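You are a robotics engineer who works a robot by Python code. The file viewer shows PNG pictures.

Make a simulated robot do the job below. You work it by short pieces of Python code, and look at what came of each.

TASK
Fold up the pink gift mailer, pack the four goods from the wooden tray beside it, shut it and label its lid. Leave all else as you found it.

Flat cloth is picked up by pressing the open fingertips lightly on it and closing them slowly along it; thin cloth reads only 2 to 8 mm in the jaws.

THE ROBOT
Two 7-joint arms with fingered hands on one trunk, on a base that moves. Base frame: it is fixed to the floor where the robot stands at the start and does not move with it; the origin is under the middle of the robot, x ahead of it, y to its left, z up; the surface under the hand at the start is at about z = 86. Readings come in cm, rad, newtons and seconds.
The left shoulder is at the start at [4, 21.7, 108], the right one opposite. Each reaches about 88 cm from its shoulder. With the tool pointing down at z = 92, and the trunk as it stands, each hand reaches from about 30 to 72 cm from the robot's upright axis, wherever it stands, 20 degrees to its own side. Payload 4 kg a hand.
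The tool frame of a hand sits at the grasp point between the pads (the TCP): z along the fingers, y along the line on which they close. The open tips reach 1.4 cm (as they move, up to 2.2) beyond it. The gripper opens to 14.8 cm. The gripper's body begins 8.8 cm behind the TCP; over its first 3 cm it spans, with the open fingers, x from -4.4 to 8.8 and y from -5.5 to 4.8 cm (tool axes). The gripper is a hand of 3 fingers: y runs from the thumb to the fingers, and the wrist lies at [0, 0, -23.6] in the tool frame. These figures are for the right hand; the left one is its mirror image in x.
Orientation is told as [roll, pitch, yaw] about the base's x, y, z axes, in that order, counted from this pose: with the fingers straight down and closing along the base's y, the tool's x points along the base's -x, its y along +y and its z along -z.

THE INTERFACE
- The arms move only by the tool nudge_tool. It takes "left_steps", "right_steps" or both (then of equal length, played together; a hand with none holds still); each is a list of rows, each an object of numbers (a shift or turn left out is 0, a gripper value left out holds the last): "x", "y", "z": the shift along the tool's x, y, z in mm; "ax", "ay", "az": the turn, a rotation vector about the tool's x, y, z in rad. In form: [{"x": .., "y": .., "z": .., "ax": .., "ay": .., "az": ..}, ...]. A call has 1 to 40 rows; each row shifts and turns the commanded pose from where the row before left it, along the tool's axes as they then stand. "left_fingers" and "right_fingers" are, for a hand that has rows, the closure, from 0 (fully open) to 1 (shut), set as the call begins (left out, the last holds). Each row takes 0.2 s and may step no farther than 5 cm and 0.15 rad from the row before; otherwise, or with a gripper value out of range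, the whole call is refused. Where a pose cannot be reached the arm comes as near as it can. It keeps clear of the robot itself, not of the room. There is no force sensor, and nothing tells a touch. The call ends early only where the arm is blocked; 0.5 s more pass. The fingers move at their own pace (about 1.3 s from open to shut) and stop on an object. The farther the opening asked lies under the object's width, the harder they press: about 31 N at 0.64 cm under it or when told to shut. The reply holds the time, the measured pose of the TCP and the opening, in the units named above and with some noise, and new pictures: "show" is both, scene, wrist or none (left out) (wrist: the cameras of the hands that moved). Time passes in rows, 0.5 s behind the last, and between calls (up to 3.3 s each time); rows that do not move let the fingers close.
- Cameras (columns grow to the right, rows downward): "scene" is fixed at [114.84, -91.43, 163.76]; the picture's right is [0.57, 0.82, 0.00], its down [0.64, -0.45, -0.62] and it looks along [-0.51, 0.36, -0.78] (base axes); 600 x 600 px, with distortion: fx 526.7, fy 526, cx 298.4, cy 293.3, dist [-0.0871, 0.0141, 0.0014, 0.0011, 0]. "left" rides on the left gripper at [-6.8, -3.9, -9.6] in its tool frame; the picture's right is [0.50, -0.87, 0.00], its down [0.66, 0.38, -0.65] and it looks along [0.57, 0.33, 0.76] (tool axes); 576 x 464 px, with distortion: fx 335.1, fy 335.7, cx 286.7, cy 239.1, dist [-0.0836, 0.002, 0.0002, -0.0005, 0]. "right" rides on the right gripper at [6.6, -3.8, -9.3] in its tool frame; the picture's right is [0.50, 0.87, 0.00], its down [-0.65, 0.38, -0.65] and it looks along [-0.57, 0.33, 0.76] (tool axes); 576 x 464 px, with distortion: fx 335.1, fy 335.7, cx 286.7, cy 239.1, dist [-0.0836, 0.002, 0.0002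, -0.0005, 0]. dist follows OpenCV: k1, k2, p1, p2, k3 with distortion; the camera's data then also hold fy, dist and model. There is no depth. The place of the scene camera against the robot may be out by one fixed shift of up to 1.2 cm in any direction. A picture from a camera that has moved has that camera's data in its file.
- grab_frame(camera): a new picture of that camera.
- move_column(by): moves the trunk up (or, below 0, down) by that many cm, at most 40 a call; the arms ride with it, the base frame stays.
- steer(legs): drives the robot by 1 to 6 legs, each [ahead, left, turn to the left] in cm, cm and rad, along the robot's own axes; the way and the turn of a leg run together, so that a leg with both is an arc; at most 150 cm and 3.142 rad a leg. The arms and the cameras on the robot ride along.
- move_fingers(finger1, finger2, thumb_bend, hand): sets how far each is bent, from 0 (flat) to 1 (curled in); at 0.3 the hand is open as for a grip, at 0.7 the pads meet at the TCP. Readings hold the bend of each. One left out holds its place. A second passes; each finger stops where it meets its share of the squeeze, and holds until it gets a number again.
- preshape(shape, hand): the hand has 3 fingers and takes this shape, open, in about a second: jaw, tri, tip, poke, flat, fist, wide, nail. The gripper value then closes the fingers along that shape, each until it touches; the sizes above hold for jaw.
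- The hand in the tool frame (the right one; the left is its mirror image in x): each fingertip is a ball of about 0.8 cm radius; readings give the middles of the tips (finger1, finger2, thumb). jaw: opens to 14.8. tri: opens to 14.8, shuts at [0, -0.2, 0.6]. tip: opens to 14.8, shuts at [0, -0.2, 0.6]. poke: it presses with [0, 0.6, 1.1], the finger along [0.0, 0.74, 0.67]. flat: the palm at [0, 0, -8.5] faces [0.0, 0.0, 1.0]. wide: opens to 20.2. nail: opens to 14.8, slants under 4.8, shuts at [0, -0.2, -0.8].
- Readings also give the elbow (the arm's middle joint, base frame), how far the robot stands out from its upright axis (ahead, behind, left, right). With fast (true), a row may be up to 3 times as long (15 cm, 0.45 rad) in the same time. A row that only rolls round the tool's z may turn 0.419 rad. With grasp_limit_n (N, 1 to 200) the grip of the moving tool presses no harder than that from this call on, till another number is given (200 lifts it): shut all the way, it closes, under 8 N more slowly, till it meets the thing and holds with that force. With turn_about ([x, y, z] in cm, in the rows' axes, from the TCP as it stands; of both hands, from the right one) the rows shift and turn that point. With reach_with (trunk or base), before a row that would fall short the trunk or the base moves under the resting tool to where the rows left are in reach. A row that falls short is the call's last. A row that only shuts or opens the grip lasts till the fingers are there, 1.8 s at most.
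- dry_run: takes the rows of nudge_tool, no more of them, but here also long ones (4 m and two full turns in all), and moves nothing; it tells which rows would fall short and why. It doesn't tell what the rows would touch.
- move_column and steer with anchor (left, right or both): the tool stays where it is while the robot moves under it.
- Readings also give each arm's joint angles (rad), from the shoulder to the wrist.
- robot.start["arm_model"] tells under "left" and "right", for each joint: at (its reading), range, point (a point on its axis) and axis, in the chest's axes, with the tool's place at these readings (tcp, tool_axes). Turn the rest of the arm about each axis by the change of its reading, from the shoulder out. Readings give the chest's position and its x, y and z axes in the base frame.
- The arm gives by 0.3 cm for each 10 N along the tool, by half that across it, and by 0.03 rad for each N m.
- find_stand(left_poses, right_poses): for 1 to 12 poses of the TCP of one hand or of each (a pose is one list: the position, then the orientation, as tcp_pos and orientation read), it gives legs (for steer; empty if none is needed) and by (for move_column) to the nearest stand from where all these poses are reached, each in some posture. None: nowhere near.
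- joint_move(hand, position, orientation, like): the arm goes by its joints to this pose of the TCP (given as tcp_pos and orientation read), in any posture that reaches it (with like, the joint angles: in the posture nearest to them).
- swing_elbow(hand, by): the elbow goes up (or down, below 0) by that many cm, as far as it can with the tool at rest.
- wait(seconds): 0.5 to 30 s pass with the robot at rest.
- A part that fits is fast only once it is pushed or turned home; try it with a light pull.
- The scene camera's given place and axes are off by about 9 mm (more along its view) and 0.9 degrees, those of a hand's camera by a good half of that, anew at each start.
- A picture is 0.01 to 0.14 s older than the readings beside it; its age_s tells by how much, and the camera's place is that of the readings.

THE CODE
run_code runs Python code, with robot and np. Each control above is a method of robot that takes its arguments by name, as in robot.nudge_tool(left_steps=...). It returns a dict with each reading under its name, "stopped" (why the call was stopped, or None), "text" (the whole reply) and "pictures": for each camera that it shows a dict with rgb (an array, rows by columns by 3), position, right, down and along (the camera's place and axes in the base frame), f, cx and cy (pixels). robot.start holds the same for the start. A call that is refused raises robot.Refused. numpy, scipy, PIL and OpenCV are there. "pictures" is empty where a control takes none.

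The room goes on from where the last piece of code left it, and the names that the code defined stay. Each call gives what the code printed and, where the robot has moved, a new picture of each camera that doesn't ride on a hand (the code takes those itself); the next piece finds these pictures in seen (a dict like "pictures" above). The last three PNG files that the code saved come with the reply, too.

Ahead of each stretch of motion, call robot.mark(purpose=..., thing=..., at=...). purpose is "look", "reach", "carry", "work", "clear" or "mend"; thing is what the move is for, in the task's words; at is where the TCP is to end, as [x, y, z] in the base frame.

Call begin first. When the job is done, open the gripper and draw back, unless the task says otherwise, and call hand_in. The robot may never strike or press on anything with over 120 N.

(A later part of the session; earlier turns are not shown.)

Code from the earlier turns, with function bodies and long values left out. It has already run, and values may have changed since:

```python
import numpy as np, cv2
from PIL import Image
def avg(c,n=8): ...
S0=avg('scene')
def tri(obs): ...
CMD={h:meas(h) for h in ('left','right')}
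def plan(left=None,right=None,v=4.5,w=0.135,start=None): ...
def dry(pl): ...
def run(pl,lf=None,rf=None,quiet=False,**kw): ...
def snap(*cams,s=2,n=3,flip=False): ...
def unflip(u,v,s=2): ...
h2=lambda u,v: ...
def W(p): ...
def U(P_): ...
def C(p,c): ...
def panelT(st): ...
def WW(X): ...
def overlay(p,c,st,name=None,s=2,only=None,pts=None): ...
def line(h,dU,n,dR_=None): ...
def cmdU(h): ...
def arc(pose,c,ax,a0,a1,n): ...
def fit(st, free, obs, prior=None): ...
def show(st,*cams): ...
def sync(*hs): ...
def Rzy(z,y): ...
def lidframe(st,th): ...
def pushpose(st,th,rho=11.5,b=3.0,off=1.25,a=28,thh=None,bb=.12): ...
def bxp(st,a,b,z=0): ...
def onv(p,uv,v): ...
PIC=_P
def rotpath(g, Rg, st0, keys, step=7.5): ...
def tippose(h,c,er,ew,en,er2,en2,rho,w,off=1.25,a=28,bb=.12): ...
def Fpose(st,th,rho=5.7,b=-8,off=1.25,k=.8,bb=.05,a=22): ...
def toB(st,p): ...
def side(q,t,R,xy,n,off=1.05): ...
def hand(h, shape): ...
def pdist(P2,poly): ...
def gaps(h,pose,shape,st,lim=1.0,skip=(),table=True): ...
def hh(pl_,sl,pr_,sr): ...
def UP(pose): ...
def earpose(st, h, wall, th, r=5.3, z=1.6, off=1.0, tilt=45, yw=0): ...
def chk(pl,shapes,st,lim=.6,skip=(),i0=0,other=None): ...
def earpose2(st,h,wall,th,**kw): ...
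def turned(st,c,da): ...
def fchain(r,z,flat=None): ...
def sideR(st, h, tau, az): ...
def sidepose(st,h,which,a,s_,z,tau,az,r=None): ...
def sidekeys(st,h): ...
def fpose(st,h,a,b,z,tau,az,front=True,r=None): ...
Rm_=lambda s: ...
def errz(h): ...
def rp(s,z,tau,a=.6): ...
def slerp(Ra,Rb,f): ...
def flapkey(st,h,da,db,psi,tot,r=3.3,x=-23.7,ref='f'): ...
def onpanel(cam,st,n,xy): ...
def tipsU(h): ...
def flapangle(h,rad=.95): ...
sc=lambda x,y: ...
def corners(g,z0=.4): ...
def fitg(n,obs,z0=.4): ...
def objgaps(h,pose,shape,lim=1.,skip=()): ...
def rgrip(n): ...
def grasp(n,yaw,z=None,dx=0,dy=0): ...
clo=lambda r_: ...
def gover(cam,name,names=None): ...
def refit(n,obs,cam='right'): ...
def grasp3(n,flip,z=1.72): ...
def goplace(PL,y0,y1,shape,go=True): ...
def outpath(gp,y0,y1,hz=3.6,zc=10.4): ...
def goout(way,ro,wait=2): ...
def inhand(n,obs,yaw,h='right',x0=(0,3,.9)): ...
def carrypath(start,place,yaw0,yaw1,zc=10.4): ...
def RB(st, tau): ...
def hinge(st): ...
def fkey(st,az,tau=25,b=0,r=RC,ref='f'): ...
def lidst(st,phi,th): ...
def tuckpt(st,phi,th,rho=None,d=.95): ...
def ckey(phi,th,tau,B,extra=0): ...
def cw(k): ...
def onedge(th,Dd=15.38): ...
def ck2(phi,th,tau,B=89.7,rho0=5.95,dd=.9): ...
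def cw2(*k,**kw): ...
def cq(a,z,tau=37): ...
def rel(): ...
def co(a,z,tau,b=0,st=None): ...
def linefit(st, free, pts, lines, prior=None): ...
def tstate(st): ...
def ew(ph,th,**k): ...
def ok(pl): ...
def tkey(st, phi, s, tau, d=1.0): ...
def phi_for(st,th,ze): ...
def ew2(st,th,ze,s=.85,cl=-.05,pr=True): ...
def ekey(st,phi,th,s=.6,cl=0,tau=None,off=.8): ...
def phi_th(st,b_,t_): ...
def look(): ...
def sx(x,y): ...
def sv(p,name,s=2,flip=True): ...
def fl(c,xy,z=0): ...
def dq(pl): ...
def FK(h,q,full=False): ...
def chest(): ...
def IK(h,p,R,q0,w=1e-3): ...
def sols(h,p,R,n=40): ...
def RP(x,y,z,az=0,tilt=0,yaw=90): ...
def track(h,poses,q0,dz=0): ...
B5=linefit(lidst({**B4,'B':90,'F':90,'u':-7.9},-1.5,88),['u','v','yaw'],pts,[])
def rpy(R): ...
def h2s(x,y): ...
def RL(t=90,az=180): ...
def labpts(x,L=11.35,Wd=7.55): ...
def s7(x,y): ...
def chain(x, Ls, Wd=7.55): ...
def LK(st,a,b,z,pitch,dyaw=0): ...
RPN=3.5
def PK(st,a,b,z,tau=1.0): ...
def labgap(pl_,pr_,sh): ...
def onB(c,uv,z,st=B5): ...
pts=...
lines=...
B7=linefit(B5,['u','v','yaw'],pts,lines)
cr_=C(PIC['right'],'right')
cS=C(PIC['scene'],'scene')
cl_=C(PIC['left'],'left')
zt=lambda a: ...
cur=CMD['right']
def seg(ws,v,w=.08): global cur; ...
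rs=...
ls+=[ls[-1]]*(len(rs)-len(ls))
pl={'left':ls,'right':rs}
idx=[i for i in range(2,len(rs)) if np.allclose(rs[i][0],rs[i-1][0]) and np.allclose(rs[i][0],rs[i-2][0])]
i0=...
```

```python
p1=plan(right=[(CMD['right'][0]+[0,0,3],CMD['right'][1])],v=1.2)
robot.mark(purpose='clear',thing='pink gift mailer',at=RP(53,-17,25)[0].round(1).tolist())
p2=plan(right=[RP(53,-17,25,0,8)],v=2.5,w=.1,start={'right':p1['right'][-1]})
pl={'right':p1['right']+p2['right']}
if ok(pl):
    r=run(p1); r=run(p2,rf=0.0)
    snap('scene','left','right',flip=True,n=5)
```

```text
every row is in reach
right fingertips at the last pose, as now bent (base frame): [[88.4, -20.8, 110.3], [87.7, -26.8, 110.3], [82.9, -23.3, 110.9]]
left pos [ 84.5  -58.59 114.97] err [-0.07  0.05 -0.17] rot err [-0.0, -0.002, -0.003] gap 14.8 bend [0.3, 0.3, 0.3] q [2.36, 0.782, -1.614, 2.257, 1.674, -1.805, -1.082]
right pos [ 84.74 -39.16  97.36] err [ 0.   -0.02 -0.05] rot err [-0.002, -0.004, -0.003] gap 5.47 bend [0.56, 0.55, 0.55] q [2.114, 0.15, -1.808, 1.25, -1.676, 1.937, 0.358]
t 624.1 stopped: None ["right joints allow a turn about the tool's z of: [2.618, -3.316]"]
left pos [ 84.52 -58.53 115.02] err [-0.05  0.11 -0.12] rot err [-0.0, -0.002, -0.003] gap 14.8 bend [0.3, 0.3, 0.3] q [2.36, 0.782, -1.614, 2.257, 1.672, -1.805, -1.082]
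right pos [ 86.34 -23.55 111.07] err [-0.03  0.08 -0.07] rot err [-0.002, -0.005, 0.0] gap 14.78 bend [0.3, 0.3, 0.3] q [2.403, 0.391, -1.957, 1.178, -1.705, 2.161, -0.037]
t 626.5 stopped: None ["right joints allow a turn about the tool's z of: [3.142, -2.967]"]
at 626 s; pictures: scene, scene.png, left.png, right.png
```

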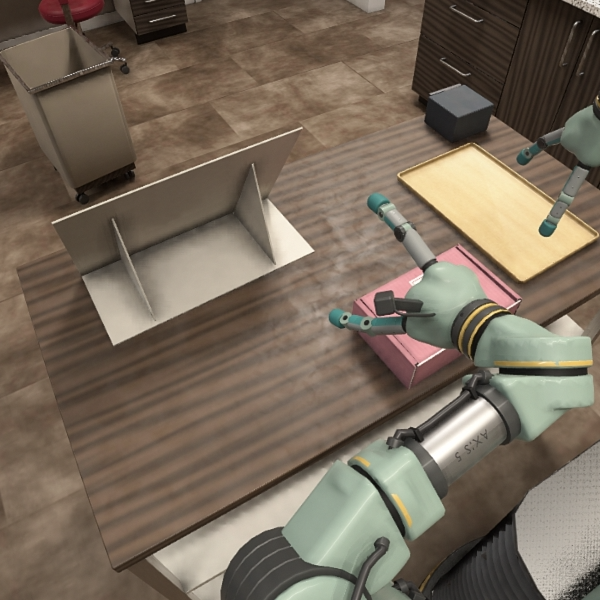

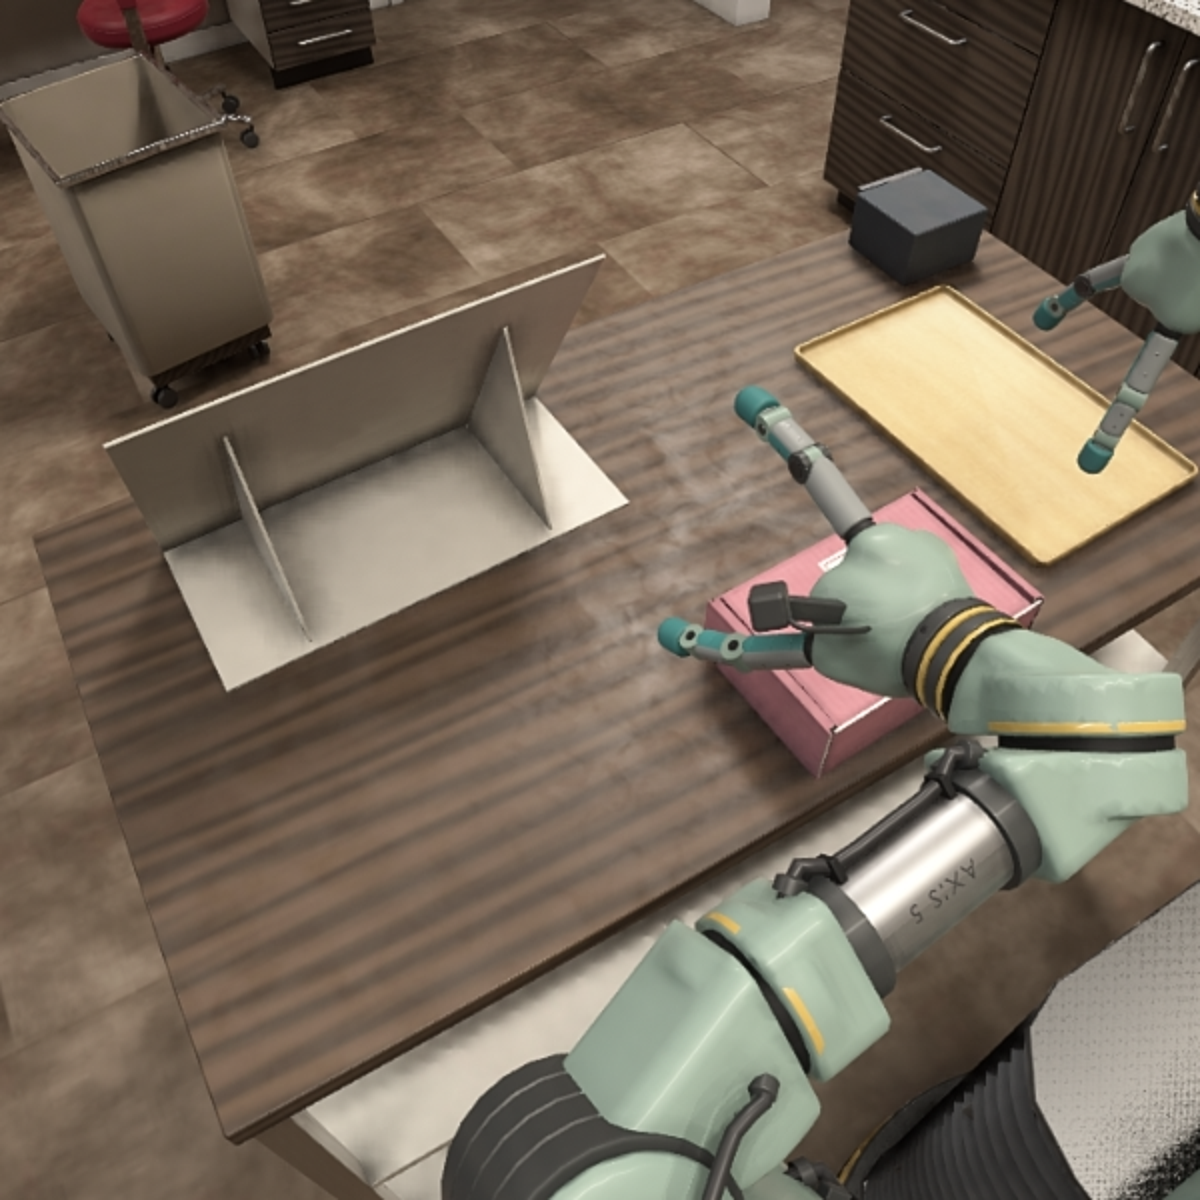

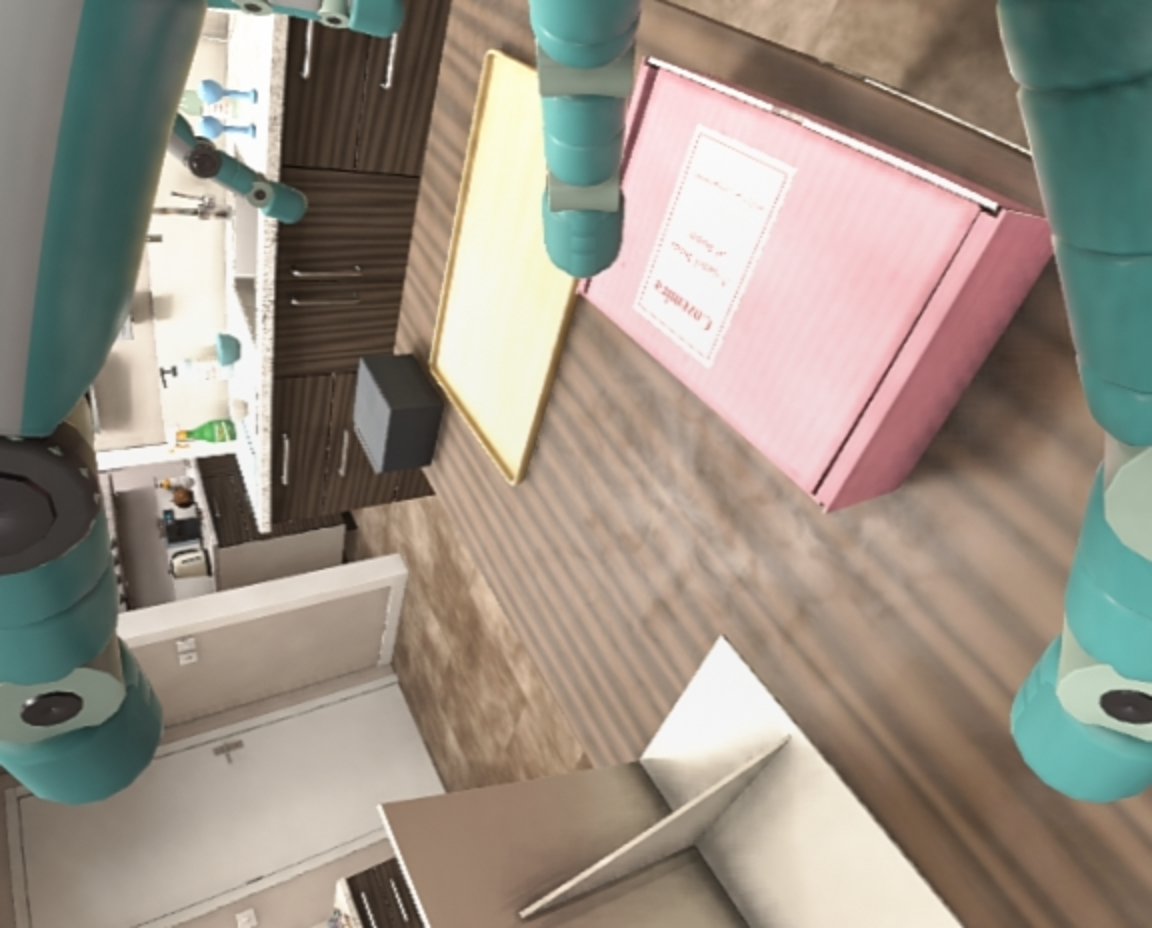

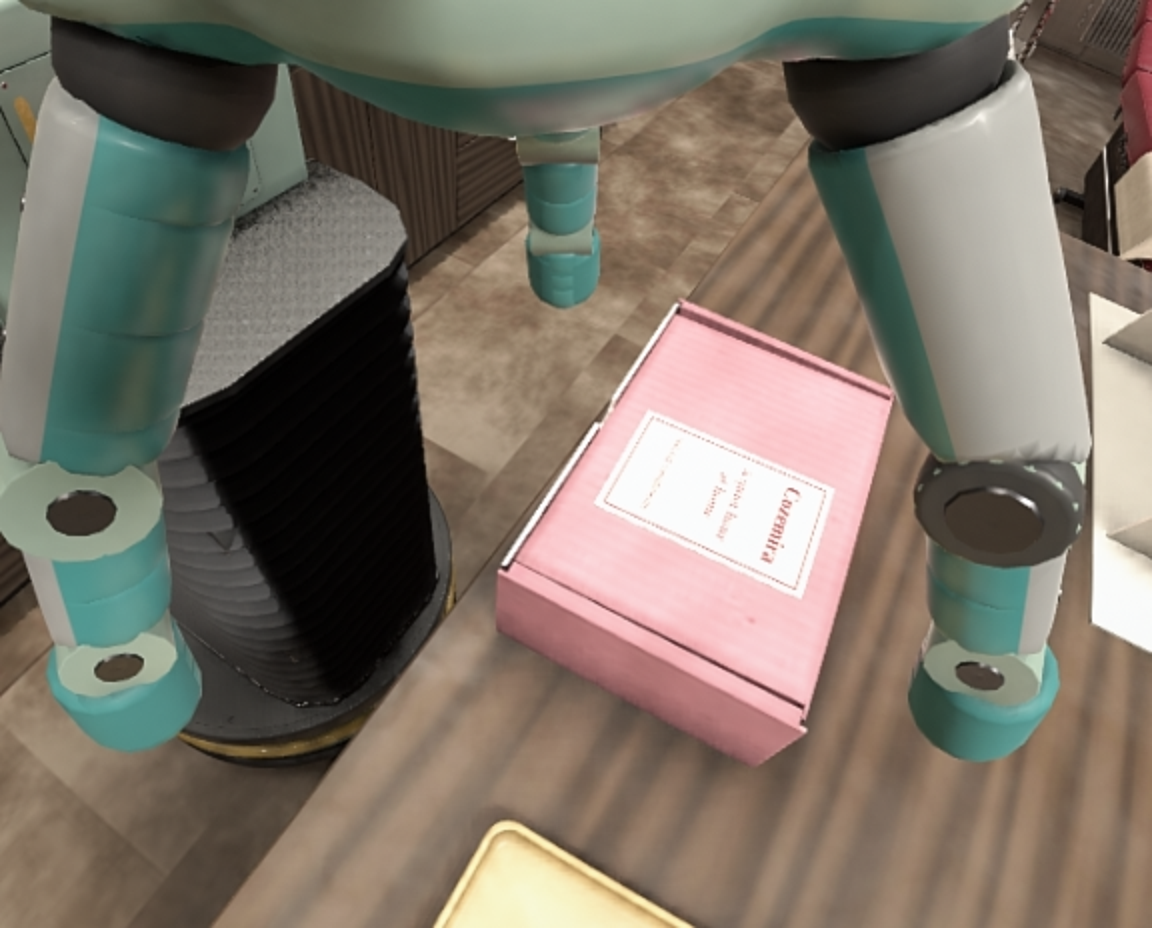

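```python
pts=[('right','oM',(7.8,-19.05),(683,299)),('right','oP',(7.8,19.05),(498,571)),('right','oP',(-7.8,19.05),(807,731)),('right','oP',(7.8,11.85),(497,628)),('right','oP',(-7.8,11.85),(757,767)),('left','oM',(-7.8,-19.05),(827,512)),('left','oM',(7.8,-19.05),(1003,209)),('left','oP',(7.8,19.05),(645,58))]
B8=linefit(B7,['u','v','yaw'],pts,[])
cr_=C(PIC['right'],'right'); cl_=C(PIC['left'],'left')
Q=[]
for n,a_,b_ in [('near M',(648,410),(798,167)),('near P',(595,503),(699,124)),('far M',(836,486),(709,367)),('far P',(801,599),(632,309))]:
    X,res=tri([(cr_,np.array([unflip(*a_)])),(cl_,np.array([unflip(*b_)]))]); q=toB(B8,U(X))[0]; Q.append(q); print(n,q.round(2),res)
Q=np.array(Q); d=Q[:2].mean(0)-Q[2:].mean(0); print('centre',Q.mean(0).round(2),'skew deg',round(np.rad2deg(np.arctan2(d[1],d[0])),1))
Image.fromarray(np.hstack([S0['rgb'],PIC['scene']['rgb']])).resize((1600,800),Image.BICUBIC).save('a.png')
```

```text
{'u': (-8.39, 0.06), 'v': (-20.05, 0.08), 'yaw': (182.91, 0.29)}
res [ 2.  -0.3 -0.9  0.4  0.3  1.  -0.1 -0.   1.7  1.   1.9 -0.4  0.7  0.1  0.9 -0.9  0.   0.   0. ]
near M [ 5.81 -1.73  6.92] [0.08 0.08]
near P [5.69 5.84 6.94] [0.09 0.09]
far M [-5.61 -1.82  7.52] [0.18 0.18]
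far P [-5.8   5.86  7.37] [0.03 0.03]
centre [0.02 2.04 7.19] skew deg 0.1
at 626 s; pictures: a.png
```

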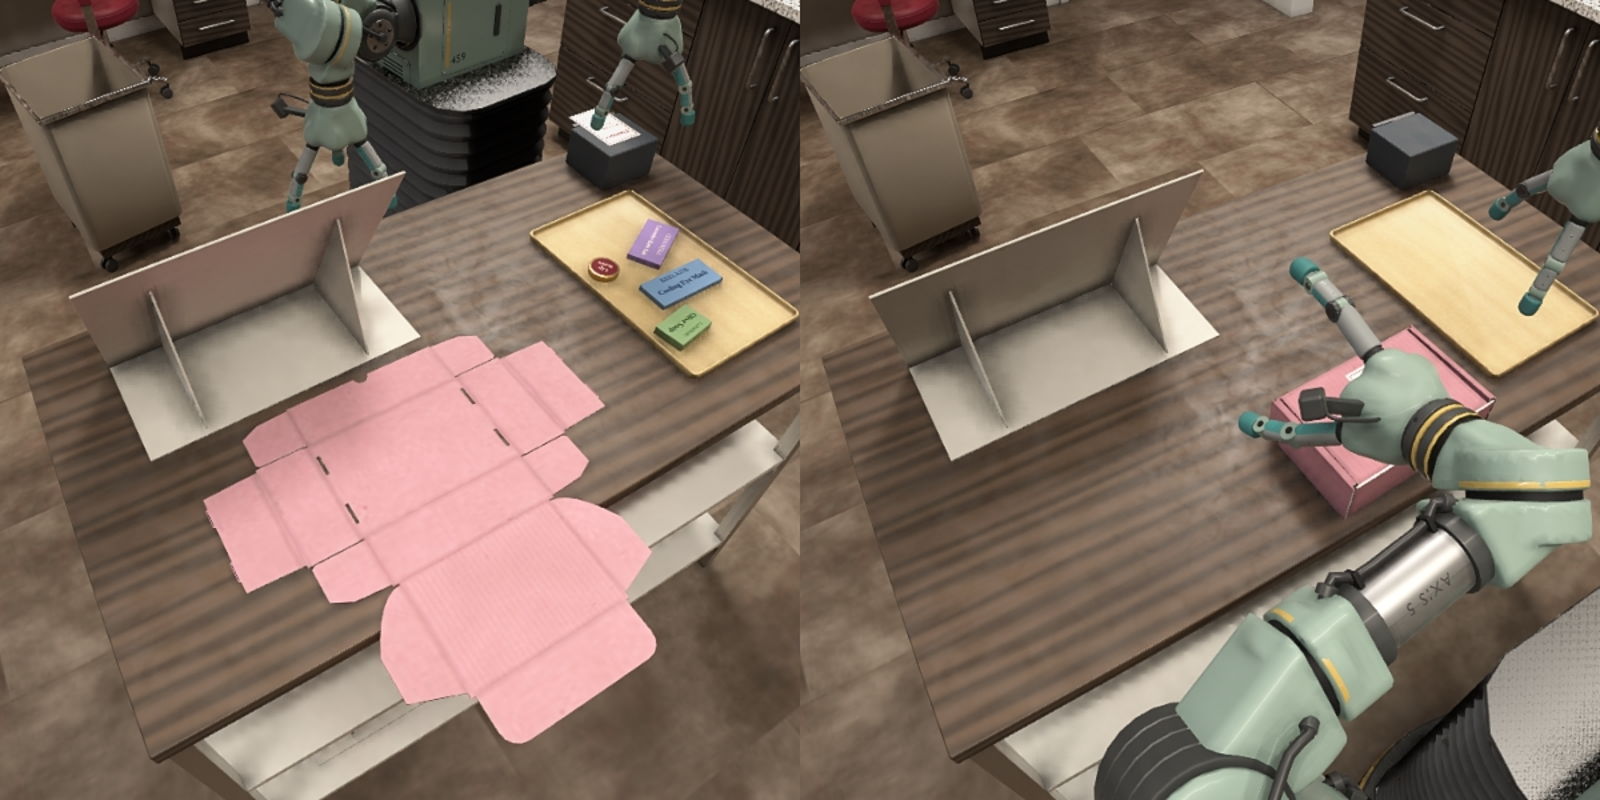

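Request:
hand_in()

```text
Handed in.
```

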